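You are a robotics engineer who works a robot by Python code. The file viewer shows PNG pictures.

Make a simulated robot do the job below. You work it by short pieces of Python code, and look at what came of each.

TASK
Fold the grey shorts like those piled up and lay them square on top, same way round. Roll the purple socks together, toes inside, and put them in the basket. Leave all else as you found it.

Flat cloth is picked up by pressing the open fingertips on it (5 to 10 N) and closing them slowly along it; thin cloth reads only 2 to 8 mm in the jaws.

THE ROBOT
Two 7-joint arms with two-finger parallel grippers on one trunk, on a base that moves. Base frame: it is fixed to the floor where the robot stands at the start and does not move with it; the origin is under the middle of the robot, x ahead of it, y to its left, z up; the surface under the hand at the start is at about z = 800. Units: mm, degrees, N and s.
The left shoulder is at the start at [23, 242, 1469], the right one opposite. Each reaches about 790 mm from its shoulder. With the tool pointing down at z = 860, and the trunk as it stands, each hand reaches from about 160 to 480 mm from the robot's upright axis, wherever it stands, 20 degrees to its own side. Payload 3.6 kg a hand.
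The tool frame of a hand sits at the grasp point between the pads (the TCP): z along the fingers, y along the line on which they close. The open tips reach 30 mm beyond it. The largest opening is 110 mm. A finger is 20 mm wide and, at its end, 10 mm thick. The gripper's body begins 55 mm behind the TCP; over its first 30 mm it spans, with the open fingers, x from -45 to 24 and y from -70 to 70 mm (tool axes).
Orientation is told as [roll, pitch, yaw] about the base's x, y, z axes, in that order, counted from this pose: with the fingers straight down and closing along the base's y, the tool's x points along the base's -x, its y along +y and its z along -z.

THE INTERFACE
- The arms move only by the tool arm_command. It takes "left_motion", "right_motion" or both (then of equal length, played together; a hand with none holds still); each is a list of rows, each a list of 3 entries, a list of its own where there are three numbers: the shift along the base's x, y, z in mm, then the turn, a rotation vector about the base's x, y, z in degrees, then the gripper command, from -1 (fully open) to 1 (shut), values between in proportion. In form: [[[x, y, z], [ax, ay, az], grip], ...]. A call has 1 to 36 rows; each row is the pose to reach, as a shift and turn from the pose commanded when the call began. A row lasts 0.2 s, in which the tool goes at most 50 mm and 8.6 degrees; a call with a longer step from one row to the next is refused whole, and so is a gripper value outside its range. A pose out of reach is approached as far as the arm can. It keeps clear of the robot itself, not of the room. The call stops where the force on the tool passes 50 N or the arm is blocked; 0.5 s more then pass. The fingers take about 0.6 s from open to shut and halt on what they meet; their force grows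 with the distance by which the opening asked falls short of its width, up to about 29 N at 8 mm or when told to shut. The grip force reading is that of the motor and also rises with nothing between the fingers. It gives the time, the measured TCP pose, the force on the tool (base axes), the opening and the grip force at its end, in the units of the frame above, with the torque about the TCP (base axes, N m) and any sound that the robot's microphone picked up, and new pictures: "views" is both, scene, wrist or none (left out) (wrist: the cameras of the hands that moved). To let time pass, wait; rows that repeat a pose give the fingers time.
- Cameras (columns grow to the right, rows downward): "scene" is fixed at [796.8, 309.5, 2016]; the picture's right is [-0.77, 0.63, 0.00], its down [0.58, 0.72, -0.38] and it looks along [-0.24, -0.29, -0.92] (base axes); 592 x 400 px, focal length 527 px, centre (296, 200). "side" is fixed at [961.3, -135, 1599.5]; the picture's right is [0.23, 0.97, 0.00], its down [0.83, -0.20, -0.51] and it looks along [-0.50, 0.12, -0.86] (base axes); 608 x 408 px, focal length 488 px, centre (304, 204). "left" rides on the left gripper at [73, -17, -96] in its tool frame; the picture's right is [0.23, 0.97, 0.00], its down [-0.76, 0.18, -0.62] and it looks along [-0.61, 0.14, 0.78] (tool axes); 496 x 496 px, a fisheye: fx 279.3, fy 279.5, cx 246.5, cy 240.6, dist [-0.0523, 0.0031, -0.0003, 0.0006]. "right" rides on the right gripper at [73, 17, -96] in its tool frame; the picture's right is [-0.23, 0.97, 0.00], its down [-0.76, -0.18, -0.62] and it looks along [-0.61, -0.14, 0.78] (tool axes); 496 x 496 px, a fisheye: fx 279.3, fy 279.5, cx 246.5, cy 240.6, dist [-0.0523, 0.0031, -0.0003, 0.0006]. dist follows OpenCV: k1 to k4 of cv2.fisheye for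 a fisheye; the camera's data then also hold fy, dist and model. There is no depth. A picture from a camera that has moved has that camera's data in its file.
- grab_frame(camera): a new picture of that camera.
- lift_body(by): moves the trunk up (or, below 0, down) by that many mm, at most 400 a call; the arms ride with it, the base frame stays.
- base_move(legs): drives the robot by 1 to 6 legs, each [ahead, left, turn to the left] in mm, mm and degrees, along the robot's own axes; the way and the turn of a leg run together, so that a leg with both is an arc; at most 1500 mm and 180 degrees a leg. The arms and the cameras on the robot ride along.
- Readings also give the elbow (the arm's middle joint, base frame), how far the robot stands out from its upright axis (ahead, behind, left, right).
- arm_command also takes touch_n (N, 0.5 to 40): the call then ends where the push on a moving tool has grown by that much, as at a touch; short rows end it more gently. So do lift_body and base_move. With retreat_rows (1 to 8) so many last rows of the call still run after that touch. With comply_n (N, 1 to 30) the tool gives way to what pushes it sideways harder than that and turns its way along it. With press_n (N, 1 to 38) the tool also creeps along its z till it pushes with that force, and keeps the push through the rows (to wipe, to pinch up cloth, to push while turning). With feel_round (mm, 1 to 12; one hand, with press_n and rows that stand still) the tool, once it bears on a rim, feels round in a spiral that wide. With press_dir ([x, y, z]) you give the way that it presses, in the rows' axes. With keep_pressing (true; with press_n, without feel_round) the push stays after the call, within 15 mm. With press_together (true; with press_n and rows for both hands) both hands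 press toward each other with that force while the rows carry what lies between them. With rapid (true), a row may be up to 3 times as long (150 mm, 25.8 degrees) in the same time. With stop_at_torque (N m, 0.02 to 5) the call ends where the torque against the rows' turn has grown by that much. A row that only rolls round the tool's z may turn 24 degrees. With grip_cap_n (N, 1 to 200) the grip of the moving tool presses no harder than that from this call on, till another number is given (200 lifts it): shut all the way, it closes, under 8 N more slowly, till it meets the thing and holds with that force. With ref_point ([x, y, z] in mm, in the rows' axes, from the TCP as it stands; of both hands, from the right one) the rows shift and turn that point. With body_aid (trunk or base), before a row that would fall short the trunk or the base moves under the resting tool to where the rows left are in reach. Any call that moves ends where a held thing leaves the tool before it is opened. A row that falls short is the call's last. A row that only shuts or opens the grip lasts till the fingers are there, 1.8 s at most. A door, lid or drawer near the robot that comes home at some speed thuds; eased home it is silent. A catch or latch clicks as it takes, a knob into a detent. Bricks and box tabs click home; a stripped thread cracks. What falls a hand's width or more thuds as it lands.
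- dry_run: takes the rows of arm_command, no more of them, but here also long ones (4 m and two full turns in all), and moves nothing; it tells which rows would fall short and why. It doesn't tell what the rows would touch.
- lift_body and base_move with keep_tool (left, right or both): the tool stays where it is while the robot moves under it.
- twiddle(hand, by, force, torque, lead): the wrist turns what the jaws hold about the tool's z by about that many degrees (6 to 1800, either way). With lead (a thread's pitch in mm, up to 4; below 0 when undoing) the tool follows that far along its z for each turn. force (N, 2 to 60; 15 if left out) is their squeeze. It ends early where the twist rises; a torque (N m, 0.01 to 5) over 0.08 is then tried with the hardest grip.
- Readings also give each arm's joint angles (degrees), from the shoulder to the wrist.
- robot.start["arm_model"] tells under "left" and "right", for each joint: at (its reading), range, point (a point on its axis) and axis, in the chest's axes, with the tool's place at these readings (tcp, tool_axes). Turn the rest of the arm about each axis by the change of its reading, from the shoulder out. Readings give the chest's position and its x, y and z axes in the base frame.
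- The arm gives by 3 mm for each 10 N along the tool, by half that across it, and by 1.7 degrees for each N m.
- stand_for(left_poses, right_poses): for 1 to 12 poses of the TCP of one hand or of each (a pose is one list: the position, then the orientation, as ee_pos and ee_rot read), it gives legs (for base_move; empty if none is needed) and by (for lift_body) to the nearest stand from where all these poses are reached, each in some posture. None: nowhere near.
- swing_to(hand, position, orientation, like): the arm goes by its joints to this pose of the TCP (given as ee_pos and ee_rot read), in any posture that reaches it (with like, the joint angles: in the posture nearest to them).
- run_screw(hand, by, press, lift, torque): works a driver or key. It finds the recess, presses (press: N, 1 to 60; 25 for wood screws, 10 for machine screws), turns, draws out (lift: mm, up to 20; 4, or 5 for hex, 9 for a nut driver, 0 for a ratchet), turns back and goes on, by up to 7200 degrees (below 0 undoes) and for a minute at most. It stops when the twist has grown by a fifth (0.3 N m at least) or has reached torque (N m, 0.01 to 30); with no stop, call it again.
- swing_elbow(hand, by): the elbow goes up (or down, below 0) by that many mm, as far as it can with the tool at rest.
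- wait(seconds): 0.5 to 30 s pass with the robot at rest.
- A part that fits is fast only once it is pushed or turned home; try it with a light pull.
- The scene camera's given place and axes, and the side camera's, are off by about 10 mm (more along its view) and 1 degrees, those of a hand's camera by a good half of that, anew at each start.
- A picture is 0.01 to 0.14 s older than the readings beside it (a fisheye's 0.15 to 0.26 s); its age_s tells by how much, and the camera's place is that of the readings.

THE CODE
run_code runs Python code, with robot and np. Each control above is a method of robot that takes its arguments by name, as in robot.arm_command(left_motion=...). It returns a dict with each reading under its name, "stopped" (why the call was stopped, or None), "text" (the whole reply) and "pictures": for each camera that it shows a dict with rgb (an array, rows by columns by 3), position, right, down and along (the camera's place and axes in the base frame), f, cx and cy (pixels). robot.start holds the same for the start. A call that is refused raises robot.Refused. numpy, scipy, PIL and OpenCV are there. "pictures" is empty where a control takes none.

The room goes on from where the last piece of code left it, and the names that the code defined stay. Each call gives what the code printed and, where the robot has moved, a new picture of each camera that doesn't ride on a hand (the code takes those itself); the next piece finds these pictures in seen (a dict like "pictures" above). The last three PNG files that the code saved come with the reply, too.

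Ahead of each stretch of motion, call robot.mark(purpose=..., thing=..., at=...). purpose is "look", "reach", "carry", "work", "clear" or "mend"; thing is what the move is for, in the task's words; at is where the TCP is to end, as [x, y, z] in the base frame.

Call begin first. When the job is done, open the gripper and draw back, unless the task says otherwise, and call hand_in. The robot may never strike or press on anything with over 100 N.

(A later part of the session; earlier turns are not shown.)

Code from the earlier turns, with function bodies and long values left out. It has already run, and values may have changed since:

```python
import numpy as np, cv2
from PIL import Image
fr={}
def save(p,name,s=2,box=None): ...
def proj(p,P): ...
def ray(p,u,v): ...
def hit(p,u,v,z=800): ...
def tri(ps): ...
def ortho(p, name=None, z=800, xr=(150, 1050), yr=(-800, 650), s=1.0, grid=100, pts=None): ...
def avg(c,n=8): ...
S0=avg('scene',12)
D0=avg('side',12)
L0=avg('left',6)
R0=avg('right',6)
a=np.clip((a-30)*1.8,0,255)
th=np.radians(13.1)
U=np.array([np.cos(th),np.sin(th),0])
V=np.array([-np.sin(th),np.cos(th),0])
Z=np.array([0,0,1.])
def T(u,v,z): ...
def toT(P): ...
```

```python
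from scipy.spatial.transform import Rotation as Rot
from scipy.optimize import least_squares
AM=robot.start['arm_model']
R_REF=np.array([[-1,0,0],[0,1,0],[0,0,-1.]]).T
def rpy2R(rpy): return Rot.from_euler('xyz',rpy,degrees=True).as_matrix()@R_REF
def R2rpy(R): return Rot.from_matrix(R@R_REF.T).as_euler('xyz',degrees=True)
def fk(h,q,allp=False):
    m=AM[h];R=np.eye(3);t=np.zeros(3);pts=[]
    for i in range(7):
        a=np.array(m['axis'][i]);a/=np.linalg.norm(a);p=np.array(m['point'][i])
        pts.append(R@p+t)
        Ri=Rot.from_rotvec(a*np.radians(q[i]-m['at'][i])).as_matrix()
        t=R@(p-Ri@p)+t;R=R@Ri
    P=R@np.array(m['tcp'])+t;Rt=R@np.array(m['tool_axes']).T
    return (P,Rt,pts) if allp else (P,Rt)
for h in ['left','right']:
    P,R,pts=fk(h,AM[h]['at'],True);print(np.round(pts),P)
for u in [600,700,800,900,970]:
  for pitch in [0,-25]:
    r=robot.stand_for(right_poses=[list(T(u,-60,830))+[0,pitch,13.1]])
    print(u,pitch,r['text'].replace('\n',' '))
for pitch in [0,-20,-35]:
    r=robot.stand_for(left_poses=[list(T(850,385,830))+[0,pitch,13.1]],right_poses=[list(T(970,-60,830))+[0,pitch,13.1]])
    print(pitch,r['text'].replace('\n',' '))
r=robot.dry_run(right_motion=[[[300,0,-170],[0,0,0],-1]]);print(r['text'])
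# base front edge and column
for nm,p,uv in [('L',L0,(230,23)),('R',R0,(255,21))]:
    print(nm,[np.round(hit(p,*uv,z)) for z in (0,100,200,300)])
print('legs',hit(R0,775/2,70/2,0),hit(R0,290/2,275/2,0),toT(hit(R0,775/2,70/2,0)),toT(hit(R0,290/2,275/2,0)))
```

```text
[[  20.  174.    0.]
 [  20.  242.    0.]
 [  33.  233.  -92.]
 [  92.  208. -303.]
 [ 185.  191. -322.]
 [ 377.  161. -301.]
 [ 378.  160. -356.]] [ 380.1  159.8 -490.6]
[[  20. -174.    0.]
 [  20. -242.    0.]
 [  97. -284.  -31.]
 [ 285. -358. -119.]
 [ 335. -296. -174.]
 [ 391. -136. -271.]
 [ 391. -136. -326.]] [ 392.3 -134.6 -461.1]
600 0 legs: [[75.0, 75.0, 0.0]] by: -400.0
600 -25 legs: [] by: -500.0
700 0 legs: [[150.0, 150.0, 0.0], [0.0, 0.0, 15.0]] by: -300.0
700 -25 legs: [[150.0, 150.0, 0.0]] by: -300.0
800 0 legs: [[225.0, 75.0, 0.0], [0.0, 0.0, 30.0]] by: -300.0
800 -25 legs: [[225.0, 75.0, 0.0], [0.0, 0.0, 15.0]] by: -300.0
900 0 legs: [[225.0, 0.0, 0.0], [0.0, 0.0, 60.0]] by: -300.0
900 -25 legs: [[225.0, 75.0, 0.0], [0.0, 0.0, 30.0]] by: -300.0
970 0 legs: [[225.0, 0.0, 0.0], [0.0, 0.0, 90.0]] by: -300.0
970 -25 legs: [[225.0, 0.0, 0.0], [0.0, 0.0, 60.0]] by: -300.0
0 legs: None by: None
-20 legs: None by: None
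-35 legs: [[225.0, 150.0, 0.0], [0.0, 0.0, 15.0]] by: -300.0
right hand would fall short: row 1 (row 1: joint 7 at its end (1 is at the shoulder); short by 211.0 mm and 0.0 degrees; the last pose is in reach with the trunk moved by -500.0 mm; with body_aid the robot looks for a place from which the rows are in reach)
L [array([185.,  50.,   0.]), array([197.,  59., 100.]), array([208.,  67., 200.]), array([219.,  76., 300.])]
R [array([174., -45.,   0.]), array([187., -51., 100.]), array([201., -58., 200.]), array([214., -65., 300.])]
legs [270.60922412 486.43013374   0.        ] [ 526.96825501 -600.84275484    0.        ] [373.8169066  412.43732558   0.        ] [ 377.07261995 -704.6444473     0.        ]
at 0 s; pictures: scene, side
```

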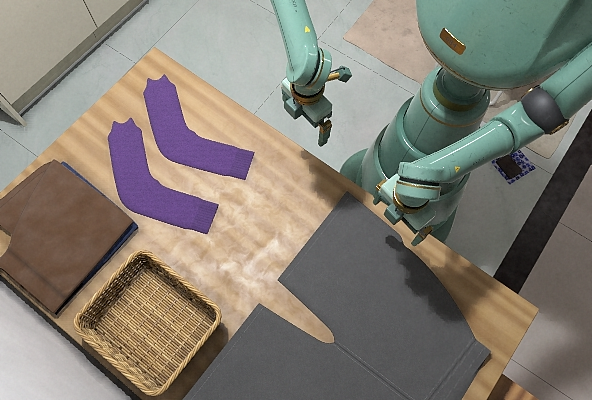

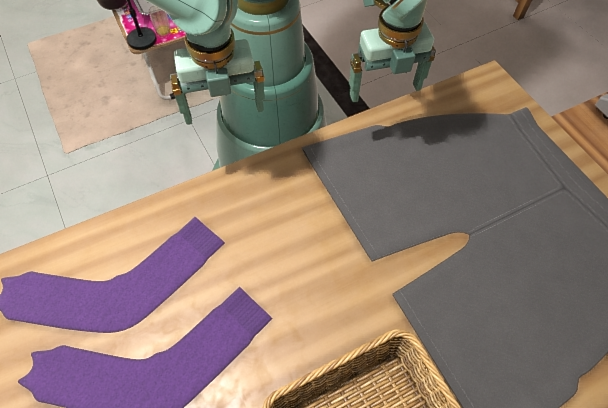

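```python
def axdist(p,u,v):
    d=ray(p,u,v);o=p['position'];t=-(o[:2]@d[:2])/(d[:2]@d[:2]);X=o+t*d
    return round(np.hypot(X[0],X[1])),round(X[2])
def front(p,u,v,r):
    d=ray(p,u,v);o=p['position'];a=d[:2]@d[:2];b=2*o[:2]@d[:2];c=o[:2]@o[:2]-r*r
    t=(-b-np.sqrt(b*b-4*a*c))/(2*a);return np.round(o+t*d)
for uv in [(752,40),(757,120),(780,150),(793,250),(810,270),(815,310),(543,280),(542,380),(555,240),(535,420)]:
    print('side',uv,axdist(D0,uv[0]/2.5,uv[1]/2.5))
for uv in [(1225,250),(1050,215),(1030,245),(1195,380),(950,335),(1175,440),(905,420),(1145,530),(860,410),(1135,590),(1040,30),(1090,150)]:
    print('scene',uv,axdist(S0,uv[0]/2.5,uv[1]/2.5))
print(front(D0,675/2.5,215/2.5,125),front(D0,690/2.5,365/2.5,150),front(D0,672/2.5,35/2.5,100))
for uv in [(375,0),(55,290),(60,310),(0,240)]:
    print('cab',toT(hit(S0,uv[0]/2.5,uv[1]/2.5,0)))
print('rug',[np.round(toT(hit(D0,a/2.5,b/2.5,0))) for a,b in [(165,380),(70,108),(420,245),(1295,45)]])
print('table', [np.round(toT(hit(S0,a/2.5,b/2.5,800))) for a,b in [(388,118),(1347,773),(0,700),(320,995),(0,475)]])
save(S0,'scene.png',4,(300,0,592,260))
```

```text
side (752, 40) (87, 842)
side (757, 120) (91, 747)
side (780, 150) (115, 710)
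side (793, 250) (132, 565)
side (810, 270) (152, 536)
side (815, 310) (161, 468)
side (543, 280) (155, 553)
side (542, 380) (183, 384)
side (555, 240) (133, 608)
side (535, 420) (205, 312)
scene (1225, 250) (59, 925)
scene (1050, 215) (112, 875)
scene (1030, 245) (120, 817)
scene (1195, 380) (105, 711)
scene (950, 335) (174, 607)
scene (1175, 440) (126, 584)
scene (905, 420) (200, 365)
scene (1145, 530) (163, 359)
scene (860, 410) (264, 401)
scene (1135, 590) (204, 207)
scene (1040, 30) (175, 1130)
scene (1090, 150) (98, 987)
[124. -17. 741.] [149. -17. 539.] [100.  -3. 924.]
cab [ -210.47870283 -1599.5741306      0.        ]
cab [  613.77569092 -1590.95925473     0.        ]
cab [  635.68069715 -1552.76608956     0.        ]
cab [  604.48363474 -1749.24403448     0.        ]
rug [array([-605., -677.,    0.]), array([-1334.,  -693.,     0.]), array([-700., -210.,    0.]), array([-430., 1507.,    0.])]
table [array([ 324., -786.,  800.]), array([324., 423., 800.]), array([1036., -611.,  800.]), array([1039., -189.,  800.]), array([ 884., -790.,  800.])]
at 0 s; pictures: scene.png
```

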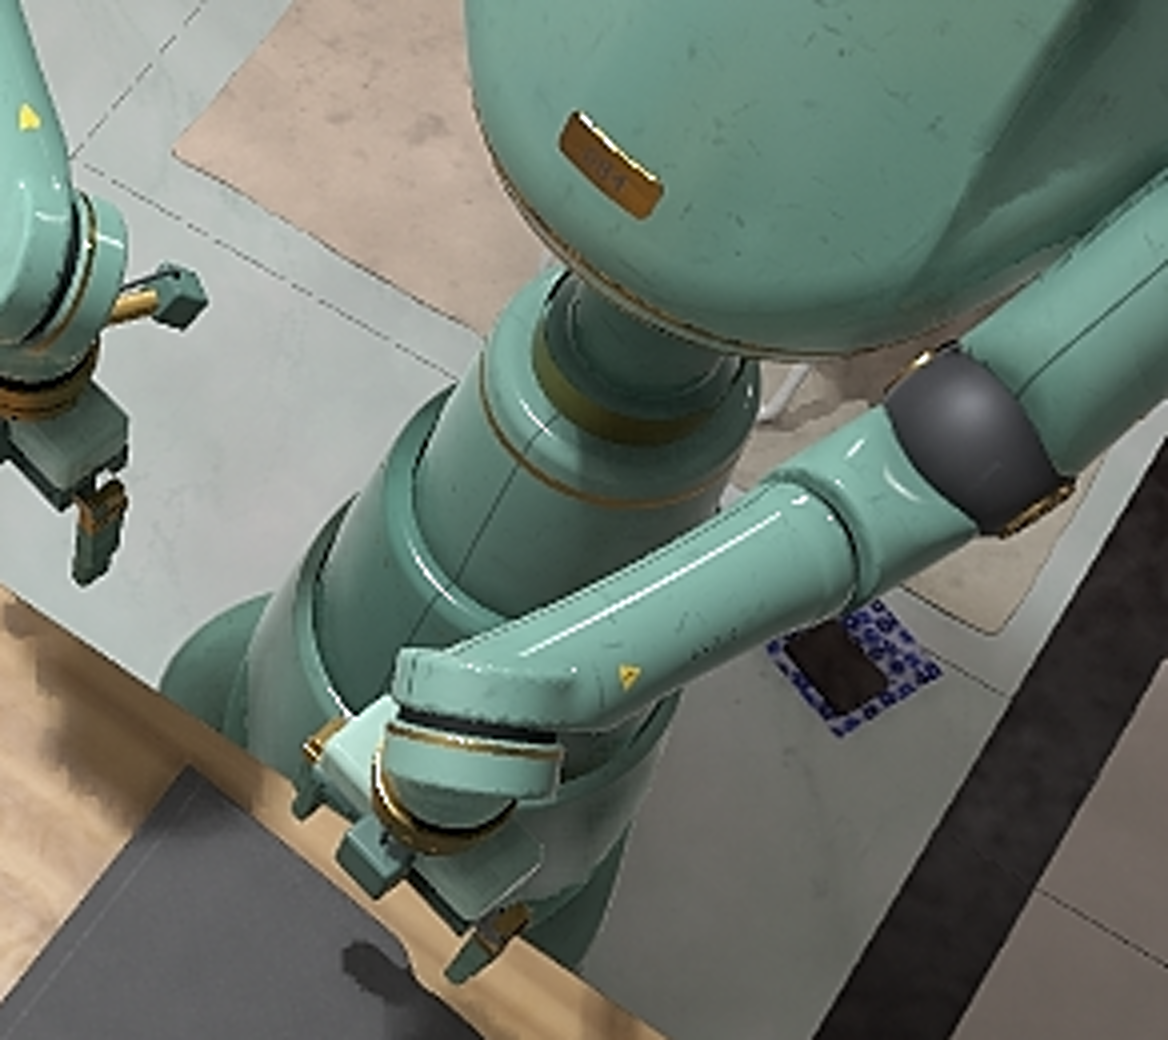

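```python
def o2px(p,c,r,s=1,x1=1050,y1=650): return proj(p,[x1-r/s,y1-c/s,800])
obs=[]
sc={'hno':(667,684),'hni':(599,408),'hfi':(583,341),'cr':(408,415),'tnl':(165,830),'tnr':(1347,553),'s1a':(855,505),'s1b':(903,571),'s2a':(797,346),'s2b':(843,412),'t1a':(1269,483),'t1b':(1251,525),'t2a':(1211,338),'t2b':(1193,378)}
sd={'hno':(646,686),'hni':(584,410),'hfi':(568,343),'cr':(394,418),'tnl':(153,828),'s1a':(834,508),'s1b':(880,575),'s2a':(778,350),'s2b':(823,418),'t2a':(1187,344),'t2b':(1168,385)}
lf={'hno':(655,682),'s1a':(846,502)}
rt={'hno':(441,497),'cr':(108,151),'s1a':(686,267),'s1b':(746,348),'s2b':(668,145),'t1a':(1212,238),'t1b':(1188,291),'tnr':(1304,335)}
cams={'scene':S0,'side':D0,'left':L0,'right':R0}
for k,v in sc.items(): obs.append(('scene',k,o2px(S0,*v)))
for k,v in sd.items(): obs.append(('side',k,o2px(D0,*v)))
for k,v in lf.items(): obs.append(('left',k,o2px(L0,*v)))
for k,v in rt.items(): obs.append(('right',k,o2px(R0,*v,s=1.3,x1=750,y1=350)))
st=robot.start
def tips(pos,rot,w):
    R=rpy2R(rot);return [np.array(pos)+R@np.array([0,s*(w/2+4),30]) for s in (-1,1)]
tl=tips(st['left_ee_pos'],st['left_ee_rot'],110);tr=tips(st['right_ee_pos'],st['right_ee_rot'],110)
fix=[('side',tr[0],np.array([472,308])/2.5),('side',tr[1],np.array([650,276])/2.5),('side',tl[0],np.array([886,252])/2.5),('side',tl[1],np.array([1044,224])/2.5),('scene',tr[1],np.array([805,361])/2.5),('scene',tl[1],np.array([1038,609])/2.5)]
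for c,P,uv in fix: print(c,proj(cams[c],P)*2.5,uv*2.5)
names=list(sc.keys());cn=list(cams)
def adj(p,x):
    R=Rot.from_rotvec(np.radians(x[3:6])).as_matrix();q=dict(p);q['position']=p['position']+x[:3]
    for k in ['right','down','along']: q[k]=R@p[k]
    return q
def res(x):
    C={c:adj(cams[c],x[6*i:6*i+6]) for i,c in enumerate(cn)};zt=x[24];P=x[25:].reshape(-1,2);r=[]
    for c,k,uv in obs:
        z=zt+(0 if k.startswith('tn') else 3)
        r+=list((proj(C[c],[*P[names.index(k)],z])-uv)/0.7)
    for c,Pq,uv in fix: r+=list((proj(C[c],Pq)-uv)/2.0)
    for i,c in enumerate(cn):
        sp,sr=(9,0.7) if i<2 else (4,0.45)
        r+=list(x[6*i:6*i+3]/sp)+list(x[6*i+3:6*i+6]/sr)
    r.append((zt-800)/8)
    return np.array(r)
x0=np.r_[np.zeros(24),800,np.array([[1050-sc[k][1],650-sc[k][0]] for k in names]).ravel()]
sol=least_squares(res,x0);x=sol.x
print(np.round(x[:24].reshape(4,6),2),x[24],np.round(np.std(sol.fun),2))
CAL={c:x[6*i:6*i+6] for i,c in enumerate(cn)}
for k,P in zip(names,x[25:].reshape(-1,2)): print(k,np.round(P),np.round(toT([*P,0])))
S0c=adj(S0,CAL['scene']);D0c=adj(D0,CAL['side'])
for z in [1000,1050,1100,1150,1200]:
    print(z,[np.round(hit(S0c,300+a/4,b/4,z))[:2].tolist() for a,b in [(478,130),(520,205),(570,262),(650,320),(740,352),(810,357)]])
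```

```text
side [474.75533909 297.46570683] [472. 308.]
side [648.31633108 265.51099287] [650. 276.]
side [888.24558347 237.7789488 ] [886. 252.]
side [1042.36342756  210.09857279] [1044.  224.]
scene [818.71503034 369.47974502] [805. 361.]
scene [1052.93457012  616.40401283] [1038.  609.]
[[-4.66 -0.81 -7.24  0.7   0.17 -0.09]
 [-6.72 -0.1   3.61  0.34 -0.13  0.24]
 [-1.61  3.54  0.8  -0.   -0.09  0.13]
 [-3.14 -3.05  5.25 -0.26 -0.19 -0.08]] 807.0705326280041 0.48
hno [365.   4.] [356. -79.   0.]
hni [636.  68.] [635. -78.   0.]
hfi [703.  84.] [703. -77.   0.]
cr [628. 257.] [670. 108.   0.]
tnl [216. 498.] [324. 436.   0.]
tnr [ 492. -662.] [ 329. -756.    0.]
s1a [ 540. -181.] [ 485. -299.    0.]
s1b [ 477. -227.] [ 413. -329.    0.]
s2a [ 697. -125.] [ 651. -279.    0.]
s2b [ 631. -169.] [ 577. -308.    0.]
t1a [ 563. -584.] [ 416. -696.    0.]
t1b [ 522. -566.] [ 380. -669.    0.]
t2a [ 705. -528.] [ 567. -675.    0.]
t2b [ 665. -510.] [ 532. -648.    0.]
1000 [[29.0, -146.0], [47.0, -91.0], [53.0, -45.0], [46.0, 12.0], [22.0, 59.0], [-7.0, 86.0]]
1050 [[67.0, -123.0], [84.0, -72.0], [90.0, -27.0], [83.0, 27.0], [60.0, 72.0], [33.0, 98.0]]
1100 [[104.0, -101.0], [121.0, -52.0], [126.0, -10.0], [120.0, 41.0], [98.0, 84.0], [72.0, 109.0]]
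1150 [[142.0, -78.0], [158.0, -32.0], [163.0, 8.0], [157.0, 56.0], [136.0, 96.0], [112.0, 120.0]]
1200 [[180.0, -56.0], [195.0, -12.0], [200.0, 25.0], [194.0, 71.0], [174.0, 109.0], [152.0, 131.0]]
at 0 s; pictures: none, as the robot has not moved
```

```python
L0c=adj(L0,CAL['left']);R0c=adj(R0,CAL['right'])
for nm,p,pts in [('L',L0c,[(283,8),(320,28),(450,45),(515,50),(555,40),(580,8)]),('R',R0c,[(380,5),(398,45),(447,52),(510,42),(635,25),(672,6)])]:
    print(nm,[np.round(hit(p,a/2,b/2,80))[:2].tolist() for a,b in pts])
print([np.round(hit(S0c,300+a/4,b/4,200))[:2].tolist() for a,b in [(165,690),(200,625),(265,597),(630,840),(610,920),(583,965)]])
def ik(h,P,R,q0,w=0.02):
    rg=np.array(AM[h]['range']);lo=rg[:,0]+3;hi=rg[:,1]-3
    q0=np.clip(q0,lo+.1,hi-.1)
    def f(q):
        p,r=fk(h,q);return np.r_[p-P,Rot.from_matrix(r@R.T).as_rotvec()*300,w*(q-q0)]
    s=least_squares(f,q0,bounds=(lo,hi),max_nfev=60)
    return s.x,np.linalg.norm(s.fun[:3]),np.degrees(np.linalg.norm(s.fun[3:6])/300)
def Rz(a): return Rot.from_euler('z',a,degrees=True).as_matrix()
def Ry(a): return Rot.from_euler('y',a,degrees=True).as_matrix()
def Rx(a): return Rot.from_euler('x',a,degrees=True).as_matrix()
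TH=13.1
def RT(yaw=0,tilt=0,tdir=0):
    # orientation in table axes: hand yawed by yaw, then fingers leaned by tilt toward table direction tdir; returns base-frame matrix
    return Rz(TH)@Rz(tdir)@Ry(-tilt)@Rz(-tdir)@Rz(yaw)@R_REF
def tochest(stand,P,R):
    u,v,psi,zc=stand;Rc=Rz(TH+psi)@Ry(-0.556);o=T(u,v,zc)+Rz(TH+psi)@np.array([4.4,-1,0])
    return Rc.T@(P-o),Rc.T@R,Rc,o
def tipT(u,v,z,R): return T(u,v,z)-30*R[:,2]
def test(stand,h,P,R,q0=None):
    p,r,Rc,o=tochest(stand,P,R)
    q,e,a=ik(h,p,r,np.array(AM[h]['at'] if q0 is None else q0,float))
    el=Rc@fk(h,q,True)[2][3]+o
    print(h,'q',np.round(q),'err',round(e,1),round(a,1),'elbowT',np.round(toT(el)))
    return q
for stand in [(195,140,15,1229),(210,140,15,1229),(210,100,20,1229)]:
  for tilt in (40,50):
    print(stand,tilt)
    for yaw in (0,180):
        R=RT(yaw,tilt);test(stand,'left',tipT(847,385,812,R),R);test(stand,'right',tipT(968,-55,812,R),R)
```

```text
L [[141.0, -270.0], [184.0, -190.0], [196.0, 43.0], [182.0, 151.0], [145.0, 210.0], [67.0, 235.0]]
R [[43.0, -254.0], [137.0, -245.0], [178.0, -167.0], [184.0, -57.0], [180.0, 169.0], [141.0, 249.0]]
[[113.0, -222.0], [42.0, -252.0], [-26.0, -236.0], [-119.0, 163.0], [-49.0, 206.0], [0.0, 220.0]]
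(195, 140, 15, 1229) 40
left q [ 58. -11. -22.  13.  23. -37.  12.] err 0.8 0.0 elbowT [ 439.  383. 1096.]
right q [  65.   21.  -95.   21. -116.   31. -156.] err 0.1 0.0 elbowT [ 568.  -96. 1104.]
left q [ 63. -20.  83.  15. -65. -31. 169.] err 1.0 0.1 elbowT [ 441.  373. 1100.]
right q [  71.   20. -144.    5. -161.  -57. -169.] err 46.9 37.3 elbowT [ 571. -107. 1113.]
(195, 140, 15, 1229) 50
left q [ 46.  -6. -26.  34.  17. -34.  18.] err 0.1 0.0 elbowT [ 401.  399. 1036.]
right q [  64.   27. -100.   36. -152.   26. -113.] err 0.0 0.0 elbowT [ 562. -134. 1100.]
left q [ 46. -20.  25.  34.  -6. -33. 165.] err 0.1 0.0 elbowT [ 406.  347. 1043.]
right q [  70.   20. -144.    5. -161.  -50. -169.] err 41.9 42.8 elbowT [ 569. -105. 1108.]
(210, 140, 15, 1229) 40
left q [ 48.  -7. -22.  35.  22. -50.  18.] err 0.0 0.0 elbowT [ 424.  396. 1045.]
right q [  67.   28. -101.   37. -128.   33. -138.] err 0.0 0.0 elbowT [ 584. -136. 1116.]
left q [ 54. -20.  38.  26. -17. -42. 169.] err 9.6 1.3 elbowT [ 442.  358. 1073.]
right q [  71.   20. -144.    5. -161.  -58. -169.] err 38.5 37.4 elbowT [ 585. -107. 1111.]
(210, 140, 15, 1229) 50
left q [ 41.  -4. -26.  44.  17. -40.  20.] err 0.0 0.0 elbowT [ 396.  405. 1013.]
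right q [  64.   32.  -99.   46. -161.   31. -107.] err 0.0 0.0 elbowT [ 574. -158. 1103.]
left q [ 39. -20.  17.  44.   0. -39. 168.] err 0.0 0.0 elbowT [ 401.  338. 1020.]
right q [  70.   20. -144.    5. -161.  -51. -169.] err 37.2 42.9 elbowT [ 584. -105. 1107.]
(210, 100, 20, 1229) 40
left q [ 60. -11. -30.  11.  34. -36.   4.] err 7.4 0.4 elbowT [ 435.  360. 1101.]
right q [  68.   34. -103.   48. -139.   38. -124.] err 0.0 0.0 elbowT [ 605. -175. 1124.]
left q [ 61. -18.  49.  12. -31. -35. 169.] err 7.4 0.4 elbowT [ 435.  359. 1100.]
right q [  69.   22. -144.    5. -161.  -56. -169.] err 25.9 36.6 elbowT [ 603. -125. 1105.]
(210, 100, 20, 1229) 50
left q [ 50.  -8. -25.  25.  25. -29.   4.] err 0.1 0.0 elbowT [ 407.  370. 1054.]
right q [  79.   29. -139.   54. -161.   31.  -69.] err 0.2 0.1 elbowT [ 619. -153. 1157.]
left q [ 50. -18.  22.  25.   1. -30. 159.] err 0.1 0.0 elbowT [ 412.  340. 1058.]
right q [  68.   22. -144.    5. -161.  -48. -169.] err 31.2 42.1 elbowT [ 601. -123. 1100.]
at 0 s; pictures: none, as the robot has not moved
```

```python
ZT=805
def orthoT(p,name=None,z=ZT+2,ur=(280,1080),vr=(-820,520),s=1.1,grid=100,pts=None,gain=None):
    q=dict(p);M=np.array([U,V,Z])
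    q['position']=M@p['position']
    for k in ['right','down','along']: q[k]=M@p[k]
    if gain: q['rgb']=np.clip((np.asarray(p['rgb'],float)-gain[0])*gain[1],0,255)
    return ortho(q,name,z,ur,vr,s,grid,pts)
orthoT(S0c,'o1.png');orthoT(D0c,'o2.png')
for a,b in [((548,783),(992,830)),((357,628),(668,1005))]:
    X,e=tri([(S0c,a[0]/2.5,a[1]/2.5),(D0c,b[0]/2.5,b[1]/2.5)]);print(np.round(toT(X)),e)
orthoT(S0c,'o3.png',z=890,ur=(700,1100),vr=(-500,0),s=2,grid=50)
```

```text
[ 776. -122.  865.] [np.float64(2.893274852430974), np.float64(2.8932748524309675)]
[ 780. -340.  881.] [np.float64(0.21133937525866256), np.float64(0.21133937525845184)]
at 0 s; pictures: o1.png, o2.png, o3.png
```

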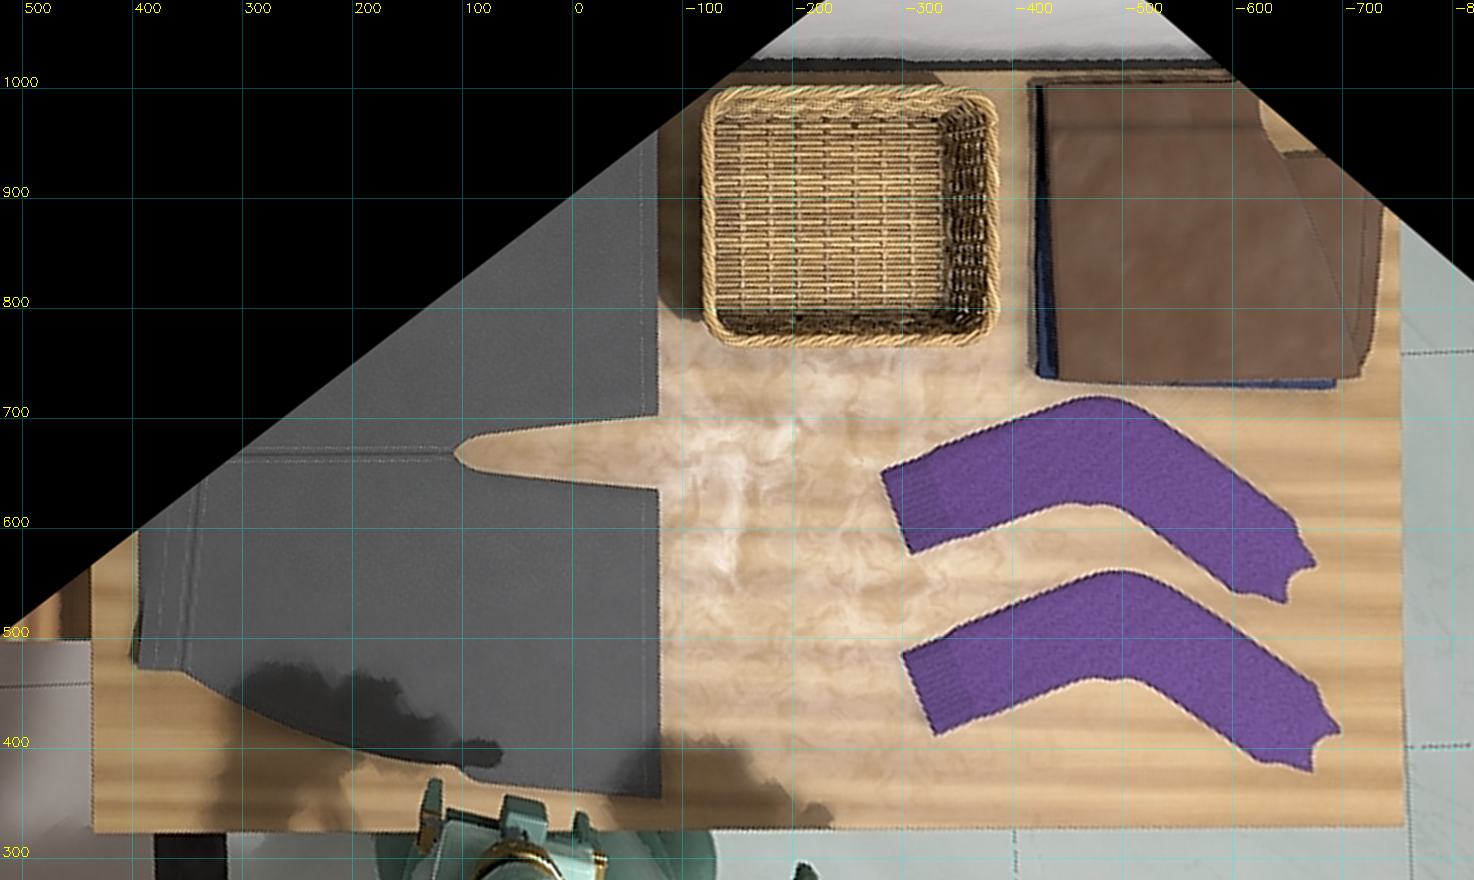

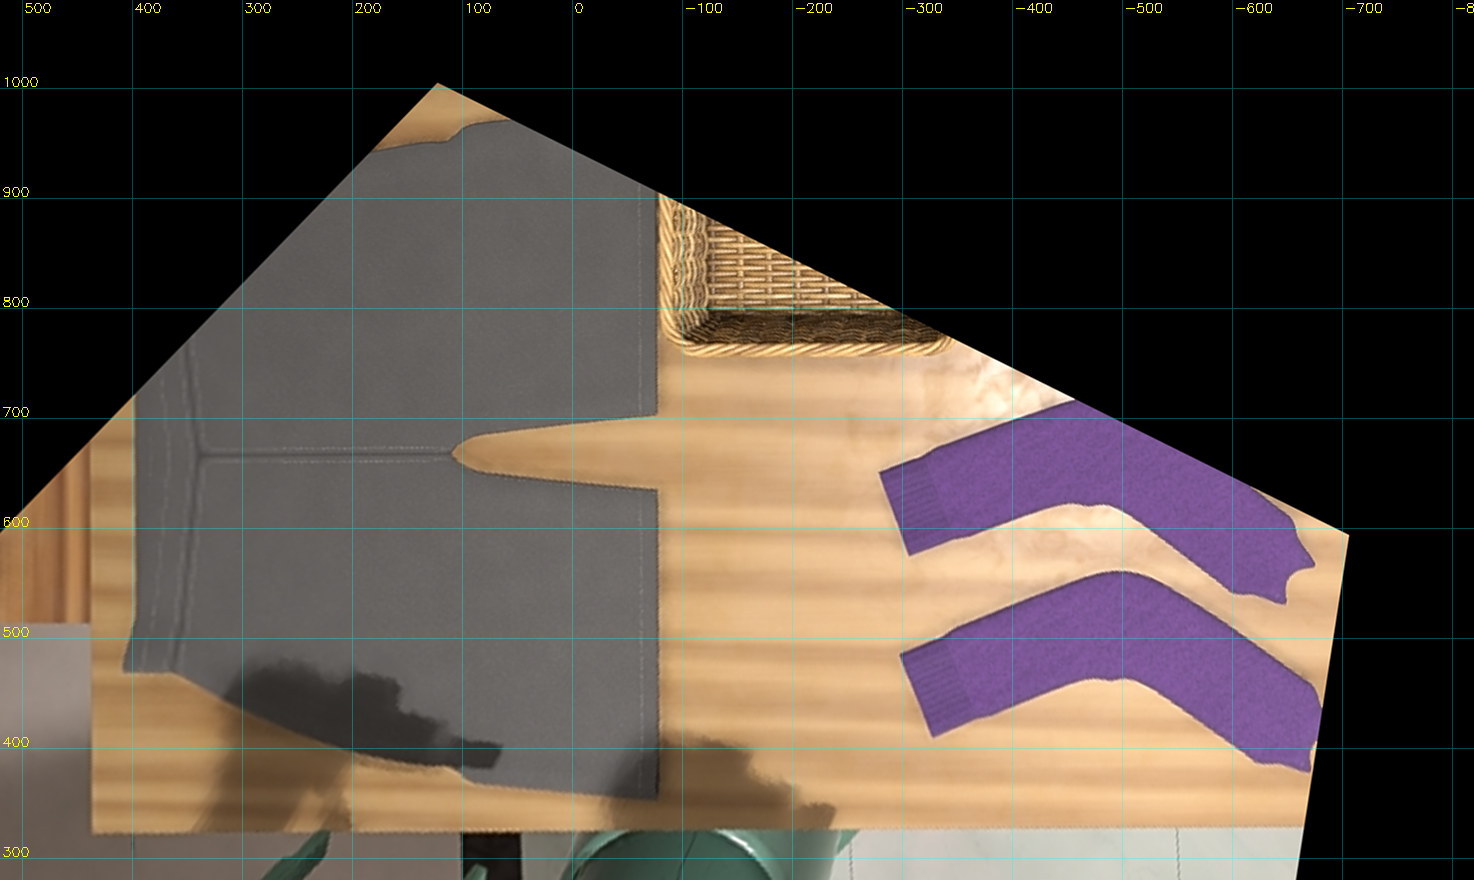

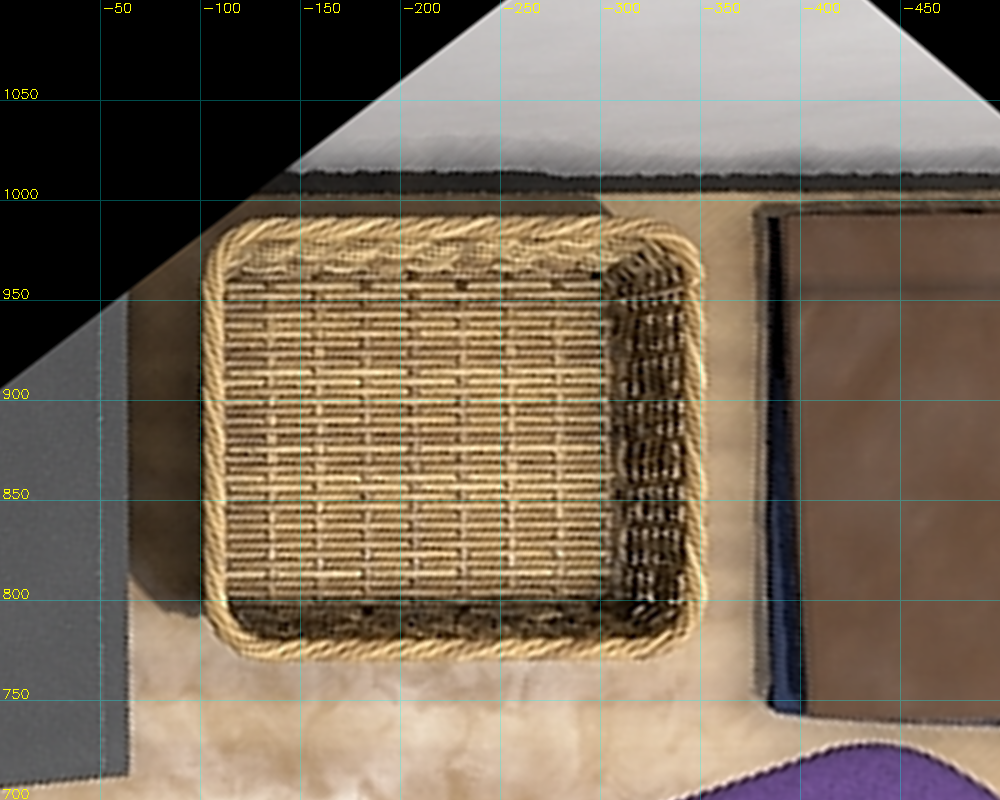

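```python
last=dict(robot.start)
def upd(r,show=True):
    global last
    for k,v in r.items():
        if k not in('pictures',): last[k]=v
    if show:
        print('t',r.get('t'),'stopped:',r.get('stopped'))
        for h in ['left','right']:
            if h+'_ee_pos' in r:
                print(' ',h,'T',np.round(toT(r[h+'_ee_pos']),1),'rot',r[h+'_ee_rot'],'F',r[h+'_contact_force'],'w',r[h+'_grip_width'],'gf',r[h+'_grasp_force'],'q',np.round(r[h+'_joint angles']).astype(int).tolist(),'elb',np.round(toT(r[h+'_elbow'])))
        b=r.get('robot x, y, heading')
        if b is not None: print('  base',np.round(toT([b[0],b[1],0])[:2]),round(b[2]-TH,1),'chest z',r['chest position'][2])
    return r
def leg_to(u,v,psi):
    b=last['robot x, y, heading'];d=Rz(-b[2])@(T(u,v,0)-np.array([b[0],b[1],0]));dth=TH+psi-b[2]
    a=np.radians(dth);k=1 if abs(a)<1e-4 else (a/2)/np.sin(a/2)
    d=Rz(-dth/2)@d*k
    return [float(d[0]),float(d[1]),float(dth)]
Rg=RT(0,42)
robot.mark(purpose='reach',thing='grey shorts, far hem and waist corners',at=list(tipT(967,-27,815,Rg)))
r=upd(robot.lift_body(by=-240,keep_tool='both'));print(r['text'])
print(leg_to(195,105,15))
```

```text
t 0.5 stopped: None
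  left T [406.2  69.8 974. ] rot [-0.2, -0.3, 0.0] F [0.0, 0.0, 0.0] w 110.1 gf 0.1 q [8, -6, -9, 87, 35, -117, 48] elb [ 138.  182. 1165.]
  right T [ 351.4 -220.1 1003.2] rot [0.4, 0.1, -0.1] F [0.0, 0.0, 0.0] w 110.1 gf 0.1 q [68, 27, -111, 88, -131, 70, -128] elb [ 199. -414. 1347.]
  base [-0.  1.] -13.2 chest z 1468.7
t: 0.5
left_ee_pos: [379.8, 160.0, 974.0]
left_ee_rot: [-0.2, -0.3, 0.0]
left_contact_force: [0.0, 0.0, 0.0]
left_wrist_torque: [0.0, 0.0, 0.0]
left_grip_width: 110.1
left_grasp_force: 0.1
left_joint angles: [8.1, -5.5, -8.7, 87.4, 35.2, -117.2, 48.2]
left_elbow: [93.0, 208.2, 1164.9]
left hand out of reach, approached as far as the arm can: row 1
right_ee_pos: [392.1, -134.7, 1003.2]
right_ee_rot: [0.4, 0.1, -0.1]
right_contact_force: [0.0, 0.0, 0.0]
right_wrist_torque: [0.0, -0.01, 0.0]
right_grip_width: 110.1
right_grasp_force: 0.1
right_joint angles: [67.9, 26.8, -110.7, 88.2, -131.4, 70.1, -128.1]
right_elbow: [288.1, -358.1, 1347.0]
trunk travel left (down, up): [-581.0, 182.0]
robot x, y, heading: [-0.4, 0.9, -0.1]
stands out: [450.0, 270.0, 300.0, 430.0]
chest position: [4.0, -0.1, 1468.7]
chest axes: [[1.0, 0.0, -0.0097], [0.0, 1.0, 0.0], [0.0097, 0.0, 1.0]]
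[198.79608094972892, 101.98031030579371, 28.200000000000003]
at 1 s; pictures: scene, side
```

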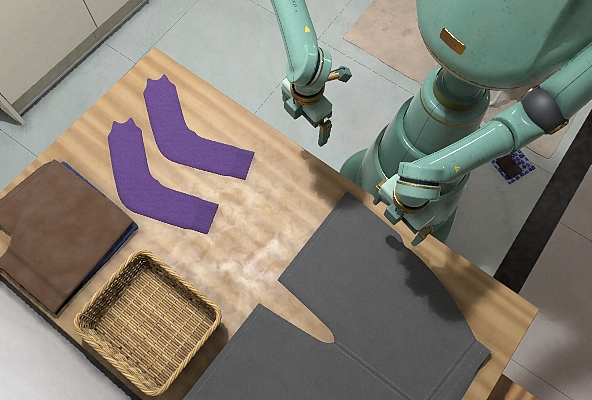

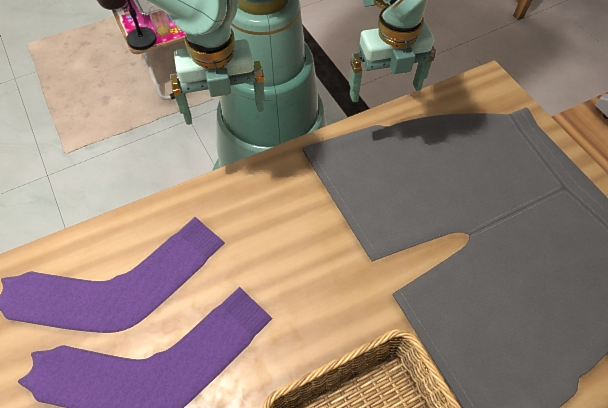

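```python
from scipy.interpolate import PchipInterpolator
def g_of(w): return float(np.clip(1-2*w/110.,-1,1))
GR={'left':-1.,'right':-1.}
def pose(h): return np.array(last[h+'_ee_pos'],float),rpy2R(last[h+'_ee_rot'])
def mkrows(h,poses,start=None):
    P0,R0_=pose(h) if start is None else start
    return [[[float(a) for a in P-P0],[float(a) for a in np.degrees(Rot.from_matrix(R@R0_.T).as_rotvec())],float(g)] for P,R,g in poses]
def spline(h,wps,n,ts=None,ease=0.7,start=None):
    # wps: list of (P,R,grip); smooth path through them from the present pose
    P0,R0_=pose(h) if start is None else start
    Ps=np.array([P0]+[w[0] for w in wps]);Rs=[R0_]+[w[1] for w in wps];gs=[GR[h]]+[w[2] for w in wps]
    rv=np.array([Rot.from_matrix(R@R0_.T).as_rotvec() for R in Rs])
    if ts is None:
        d=np.maximum(np.linalg.norm(np.diff(Ps,axis=0),axis=1),np.linalg.norm(np.diff(rv,axis=0),axis=1)*330)+1e-3
        ts=np.r_[0,np.cumsum(d)]/d.sum()
    else: ts=np.r_[0,ts]
    s=np.arange(1,n+1)/n;s=(1-ease)*s+ease*(3*s**2-2*s**3)
    fp=PchipInterpolator(ts,Ps);frv=PchipInterpolator(ts,rv)
    return [(fp(t),Rot.from_rotvec(frv(t)).as_matrix()@R0_,np.interp(t,ts,gs)) for t in s]
def steps(rows):
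    P=np.array([[0,0,0]]+[r[0] for r in rows]);Rr=Rot.from_rotvec(np.radians([[0,0,0]]+[r[1] for r in rows]))
    return np.round(np.linalg.norm(np.diff(P,axis=0),axis=1).max(),1),np.round(np.degrees((Rr[1:]*Rr[:-1].inv()).magnitude()).max(),1)
def go(L=None,R=None,dry=False,show=True,**kw):
    a={}
    if L is not None: a['left_motion']=mkrows('left',L)
    if R is not None: a['right_motion']=mkrows('right',R)
    if dry:
        print({k:steps(v) for k,v in a.items()},robot.dry_run(**a)['text']);return
    r=robot.arm_command(**a,**kw)
    if L is not None: GR['left']=L[-1][2]
    if R is not None: GR['right']=R[-1][2]
    upd(r,show)
    ex=[l for l in r['text'].split('\n') if not any(l.startswith(p) for p in ('t:','left_','right_','trunk','robot x','stands','chest'))]
    if ex: print('  NOTE',ex)
    return r
def stand_now():
    b=last['robot x, y, heading'];t=toT([b[0],b[1],0]);return (t[0],t[1],b[2]-TH,last['chest position'][2])
def from_stand(stand,P,R):
    # pose now, such that after going to stand it is P,R
    p,r,_,_=tochest(stand,P,R);_,_,Rc,o=tochest(stand_now(),P,R)
    return Rc@p+o,Rc@r
stand1=(195,105,15,1229)
PL,RL=from_stand(stand1,tipT(790,340,950,Rg),Rg);PR,RR=from_stand(stand1,tipT(890,-10,950,Rg),Rg)
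print(PL,PR,R2rpy(RL))
Lp=spline('left',[(PL,RL,g_of(60))],12);Rp=spline('right',[(PR,RR,g_of(60))],12)
go(Lp,Rp,dry=True)
test(stand_now(),'left',PL,RL);test(stand_now(),'right',PR,RR)
```

```text
[ 615.8939563    78.01523181 1211.99434476] [ 621.26464136 -285.95063986 1211.99434476] [  0.  -42.  -15.1]
{'left_motion': (np.float64(38.5), np.float64(4.9)), 'right_motion': (np.float64(38.5), np.float64(5.0))} every row is in reach
left q [ 38.  -6. -17.  79.  30. -90.  32.] err 0.0 0.0 elbowT [ 280.  142. 1246.]
right q [  85.   40. -104.   83. -153.   66. -119.] err 0.0 0.0 elbowT [ 177. -472. 1441.]
at 1 s; pictures: scene, side
```

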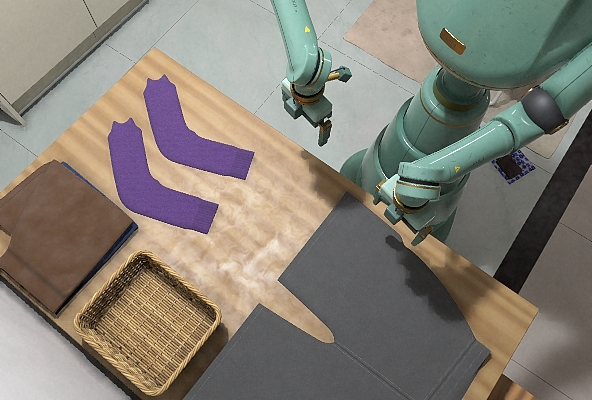

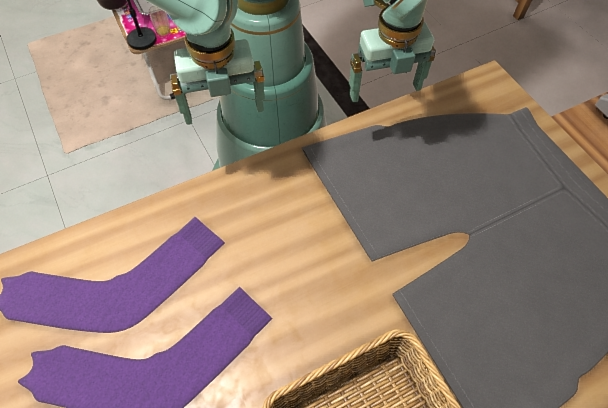

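```python
go(Lp,Rp)
RA=avg('right',4);LA=avg('left',4)
r=upd(robot.lift_body(by=-240))
RB=avg('right',4);LB=avg('left',4)
save(RA,'a.png',2);save(RB,'b.png',2);save(LA,'c.png',2)
```

```text
t 3.5 stopped: None
  left T [ 617.6  -64.3 1212.4] rot [0.3, -42.0, -15.1] F [-0.2, -0.6, 0.0] w 59.5 gf 0.0 q [40, -5, -19, 79, 31, -90, 33] elb [ 282.  146. 1246.]
  right T [ 540.4 -418.9 1211.8] rot [-0.1, -42.0, -14.9] F [0.2, 0.1, -0.1] w 61.4 gf 0.1 q [87, 40, -106, 83, -152, 65, -118] elb [ 177. -473. 1446.]
  base [-0.  1.] -13.2 chest z 1468.2
  NOTE ["left joints allow a turn about the tool's z of: [250.0, -50.0]", "right joints allow a turn about the tool's z of: [300.0, -80.0]"]
t 7.0 stopped: None
  left T [617.5 -63.4 972.5] rot [0.2, -42.0, -15.1] F [-0.1, -0.9, -0.1] w 59.5 gf 0.0 q [37, -14, -9, 90, 24, -97, 26] elb [270. 102. 982.]
  right T [ 540.  -419.6  973. ] rot [-0.1, -42.0, -14.8] F [0.5, 0.0, -0.1] w 61.4 gf 0.0 q [94, 45, -107, 94, -157, 70, -115] elb [ 192. -500. 1208.]
  base [-0.  1.] -13.2 chest z 1228.0
at 7 s; pictures: scene, side, a.png, b.png, c.png
```

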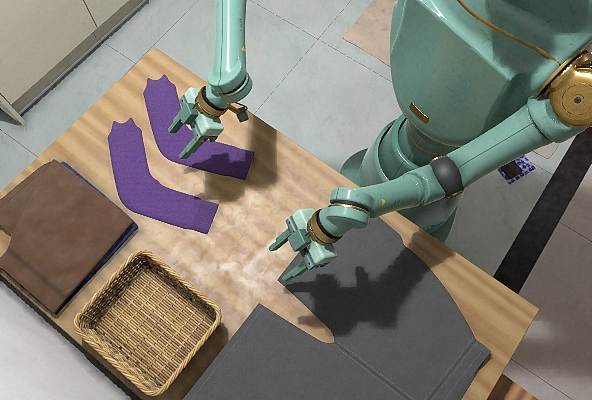

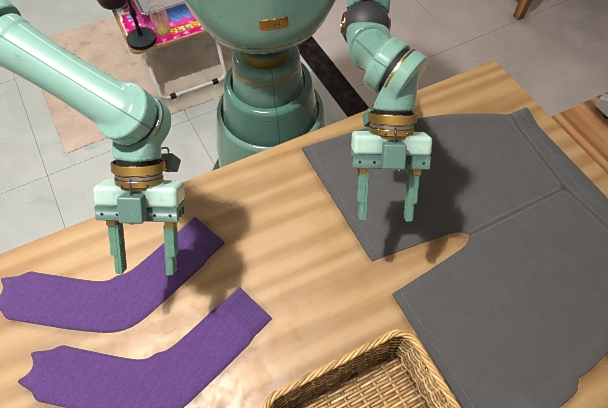

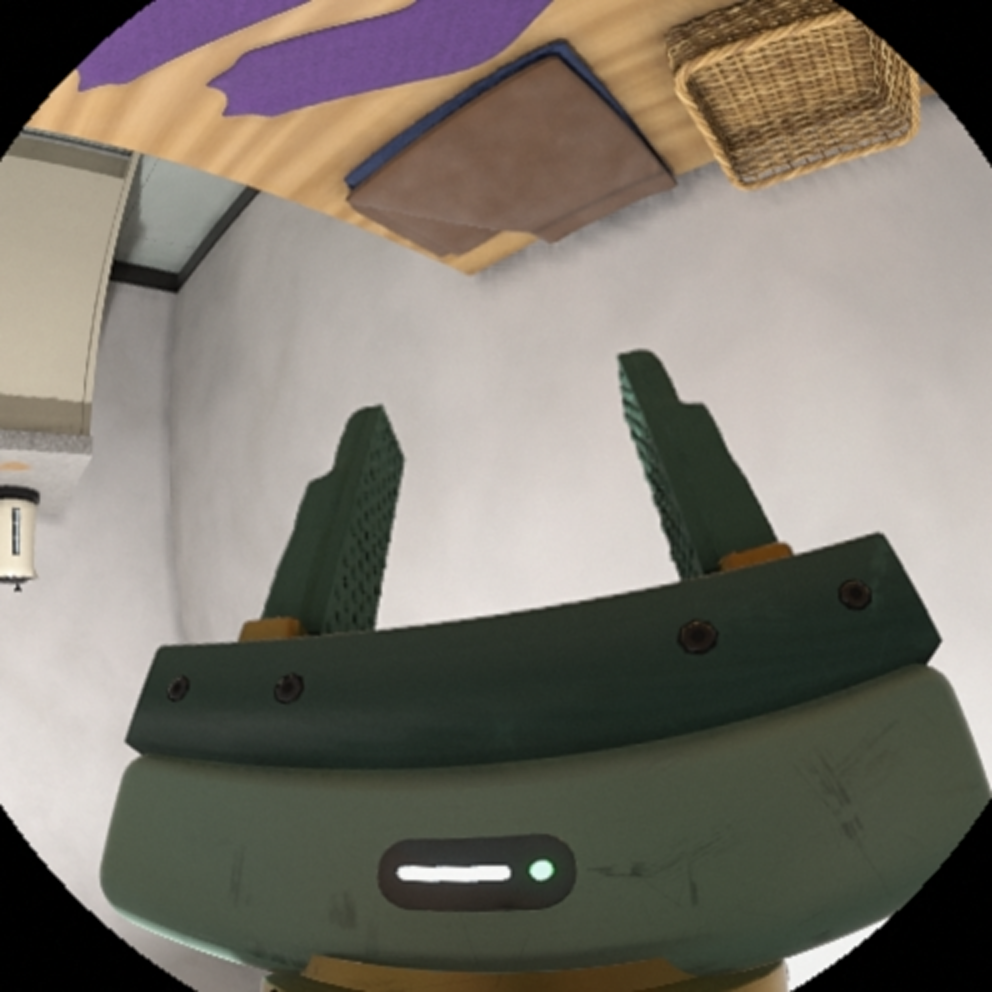

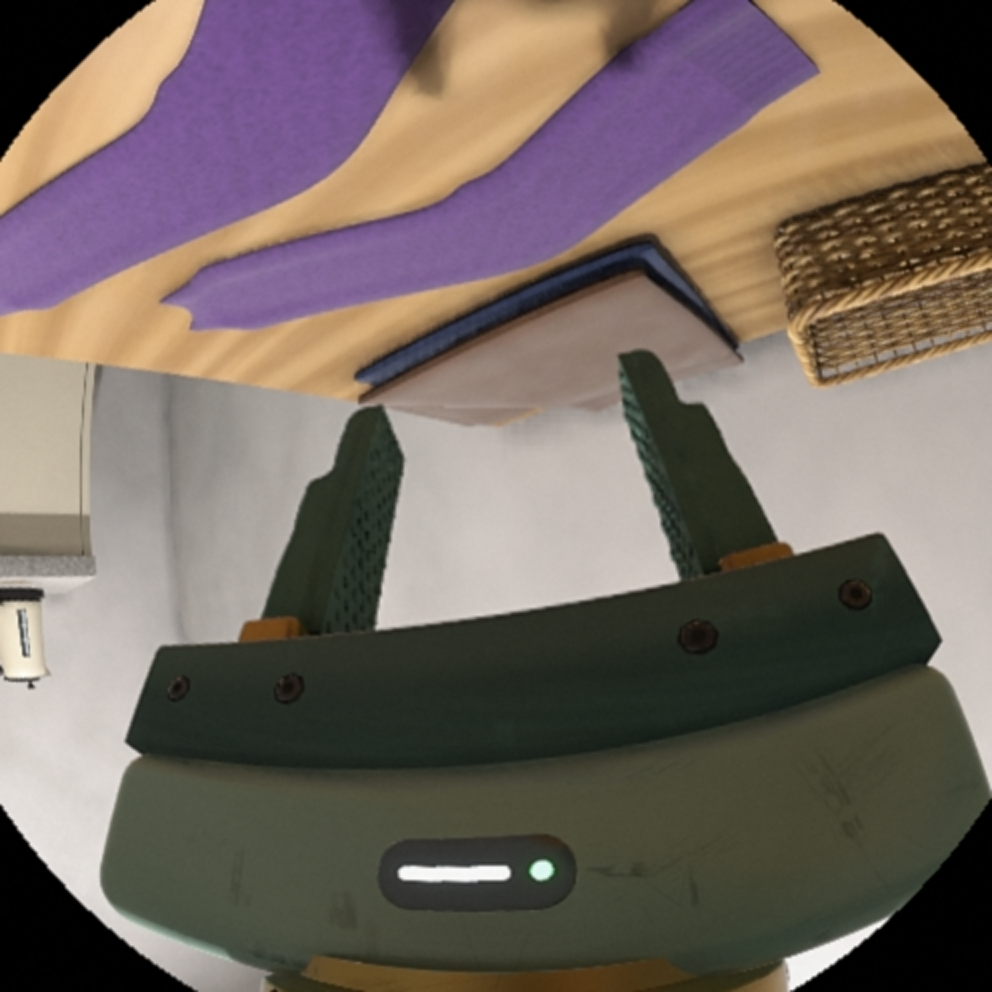

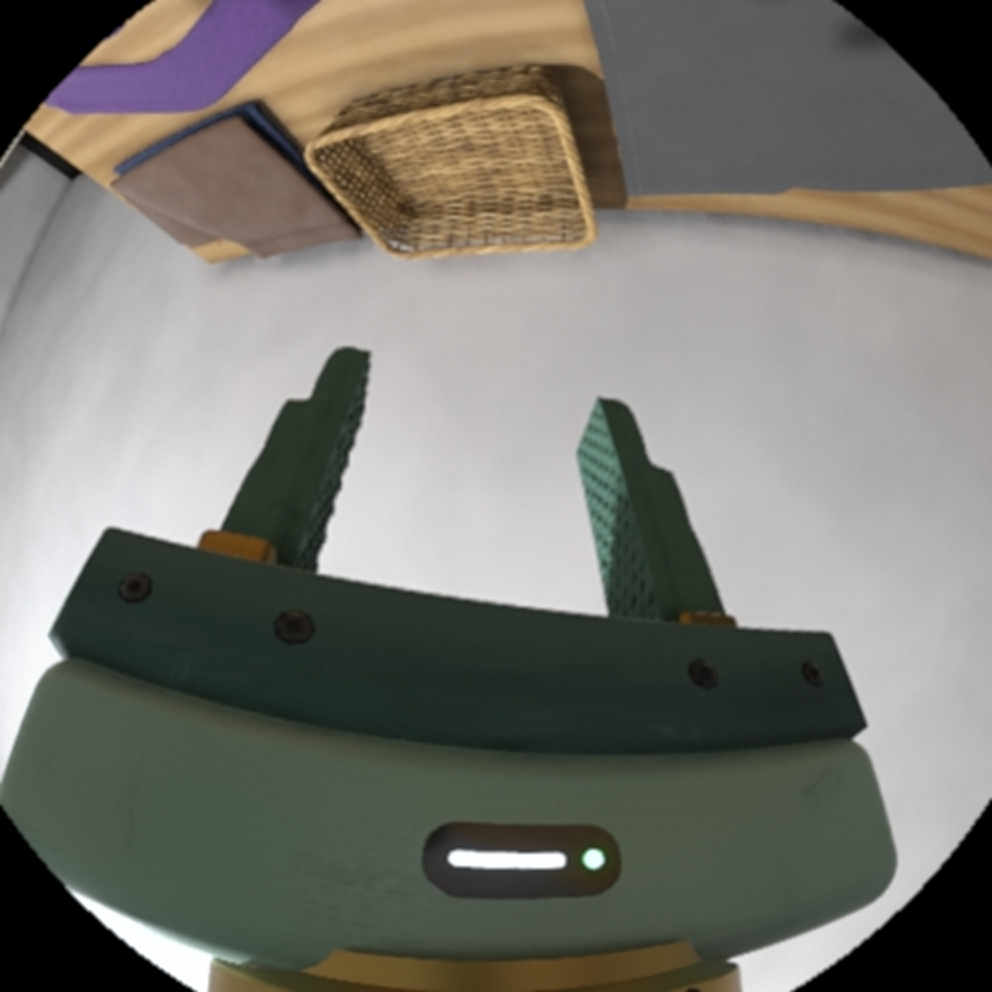

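```python
for nm,a,b,s in [('nearleft',(556,55),(641,272),(133,222)),('farleft',(676,186),(744,360),(54.7,313)),('nearright',(347,200),(360,401),(54.3,159.5))]:
    X,e=tri([(RA,a[0]/2,a[1]/2),(RB,b[0]/2,b[1]/2),(S0c,*s)]);print(nm,np.round(toT(X)),np.round(e,1))
X,e=tri([(RA,472/2,275/2),(LA,209/2,263/2)]);print('table far right',np.round(toT(X)),e)
print('hem far',np.round(toT(hit(LA,628/2,197/2,807))))
orthoT(RA,'a.png',z=835,ur=(680,1080),vr=(-800,-350),s=2.5,grid=50,gain=(40,1.6))
orthoT(LA,'b.png',ur=(600,1080),vr=(-500,500),s=1.4)
def cam(c,n=4): 
    p=avg(c,n)
    return adj(p,CAL[c]) if c in('scene','side') else p
D1=cam('side')
for r_ in (140,155,170): print(r_,front(D1,272,52,r_))
print(last['chest axes'],last['stands out'])
save(RB,'c.png',5,(160,100,400,230))
```

```text
nearleft [ 740. -432.  830.] [2.  0.7 2.7]
farleft [1001. -423.  825.] [5.9 1.5 4.5]
nearright [ 741. -698.  831.] [3.8 2.5 1.8]
table far right [ 979. -725.  834.] [np.float64(0.3668247023202697), np.float64(0.3668247023204051)]
hem far [992. -90. 807.]
140 [140.  -8. 865.]
155 [155. -10. 879.]
170 [170. -13. 892.]
[[0.9936, 0.0, -0.1133], [0.0, 1.0, 0.0], [0.1133, 0.0, 0.9936]] [660.0, 270.0, 310.0, 520.0]
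at 7 s; pictures: a.png, b.png, c.png
```

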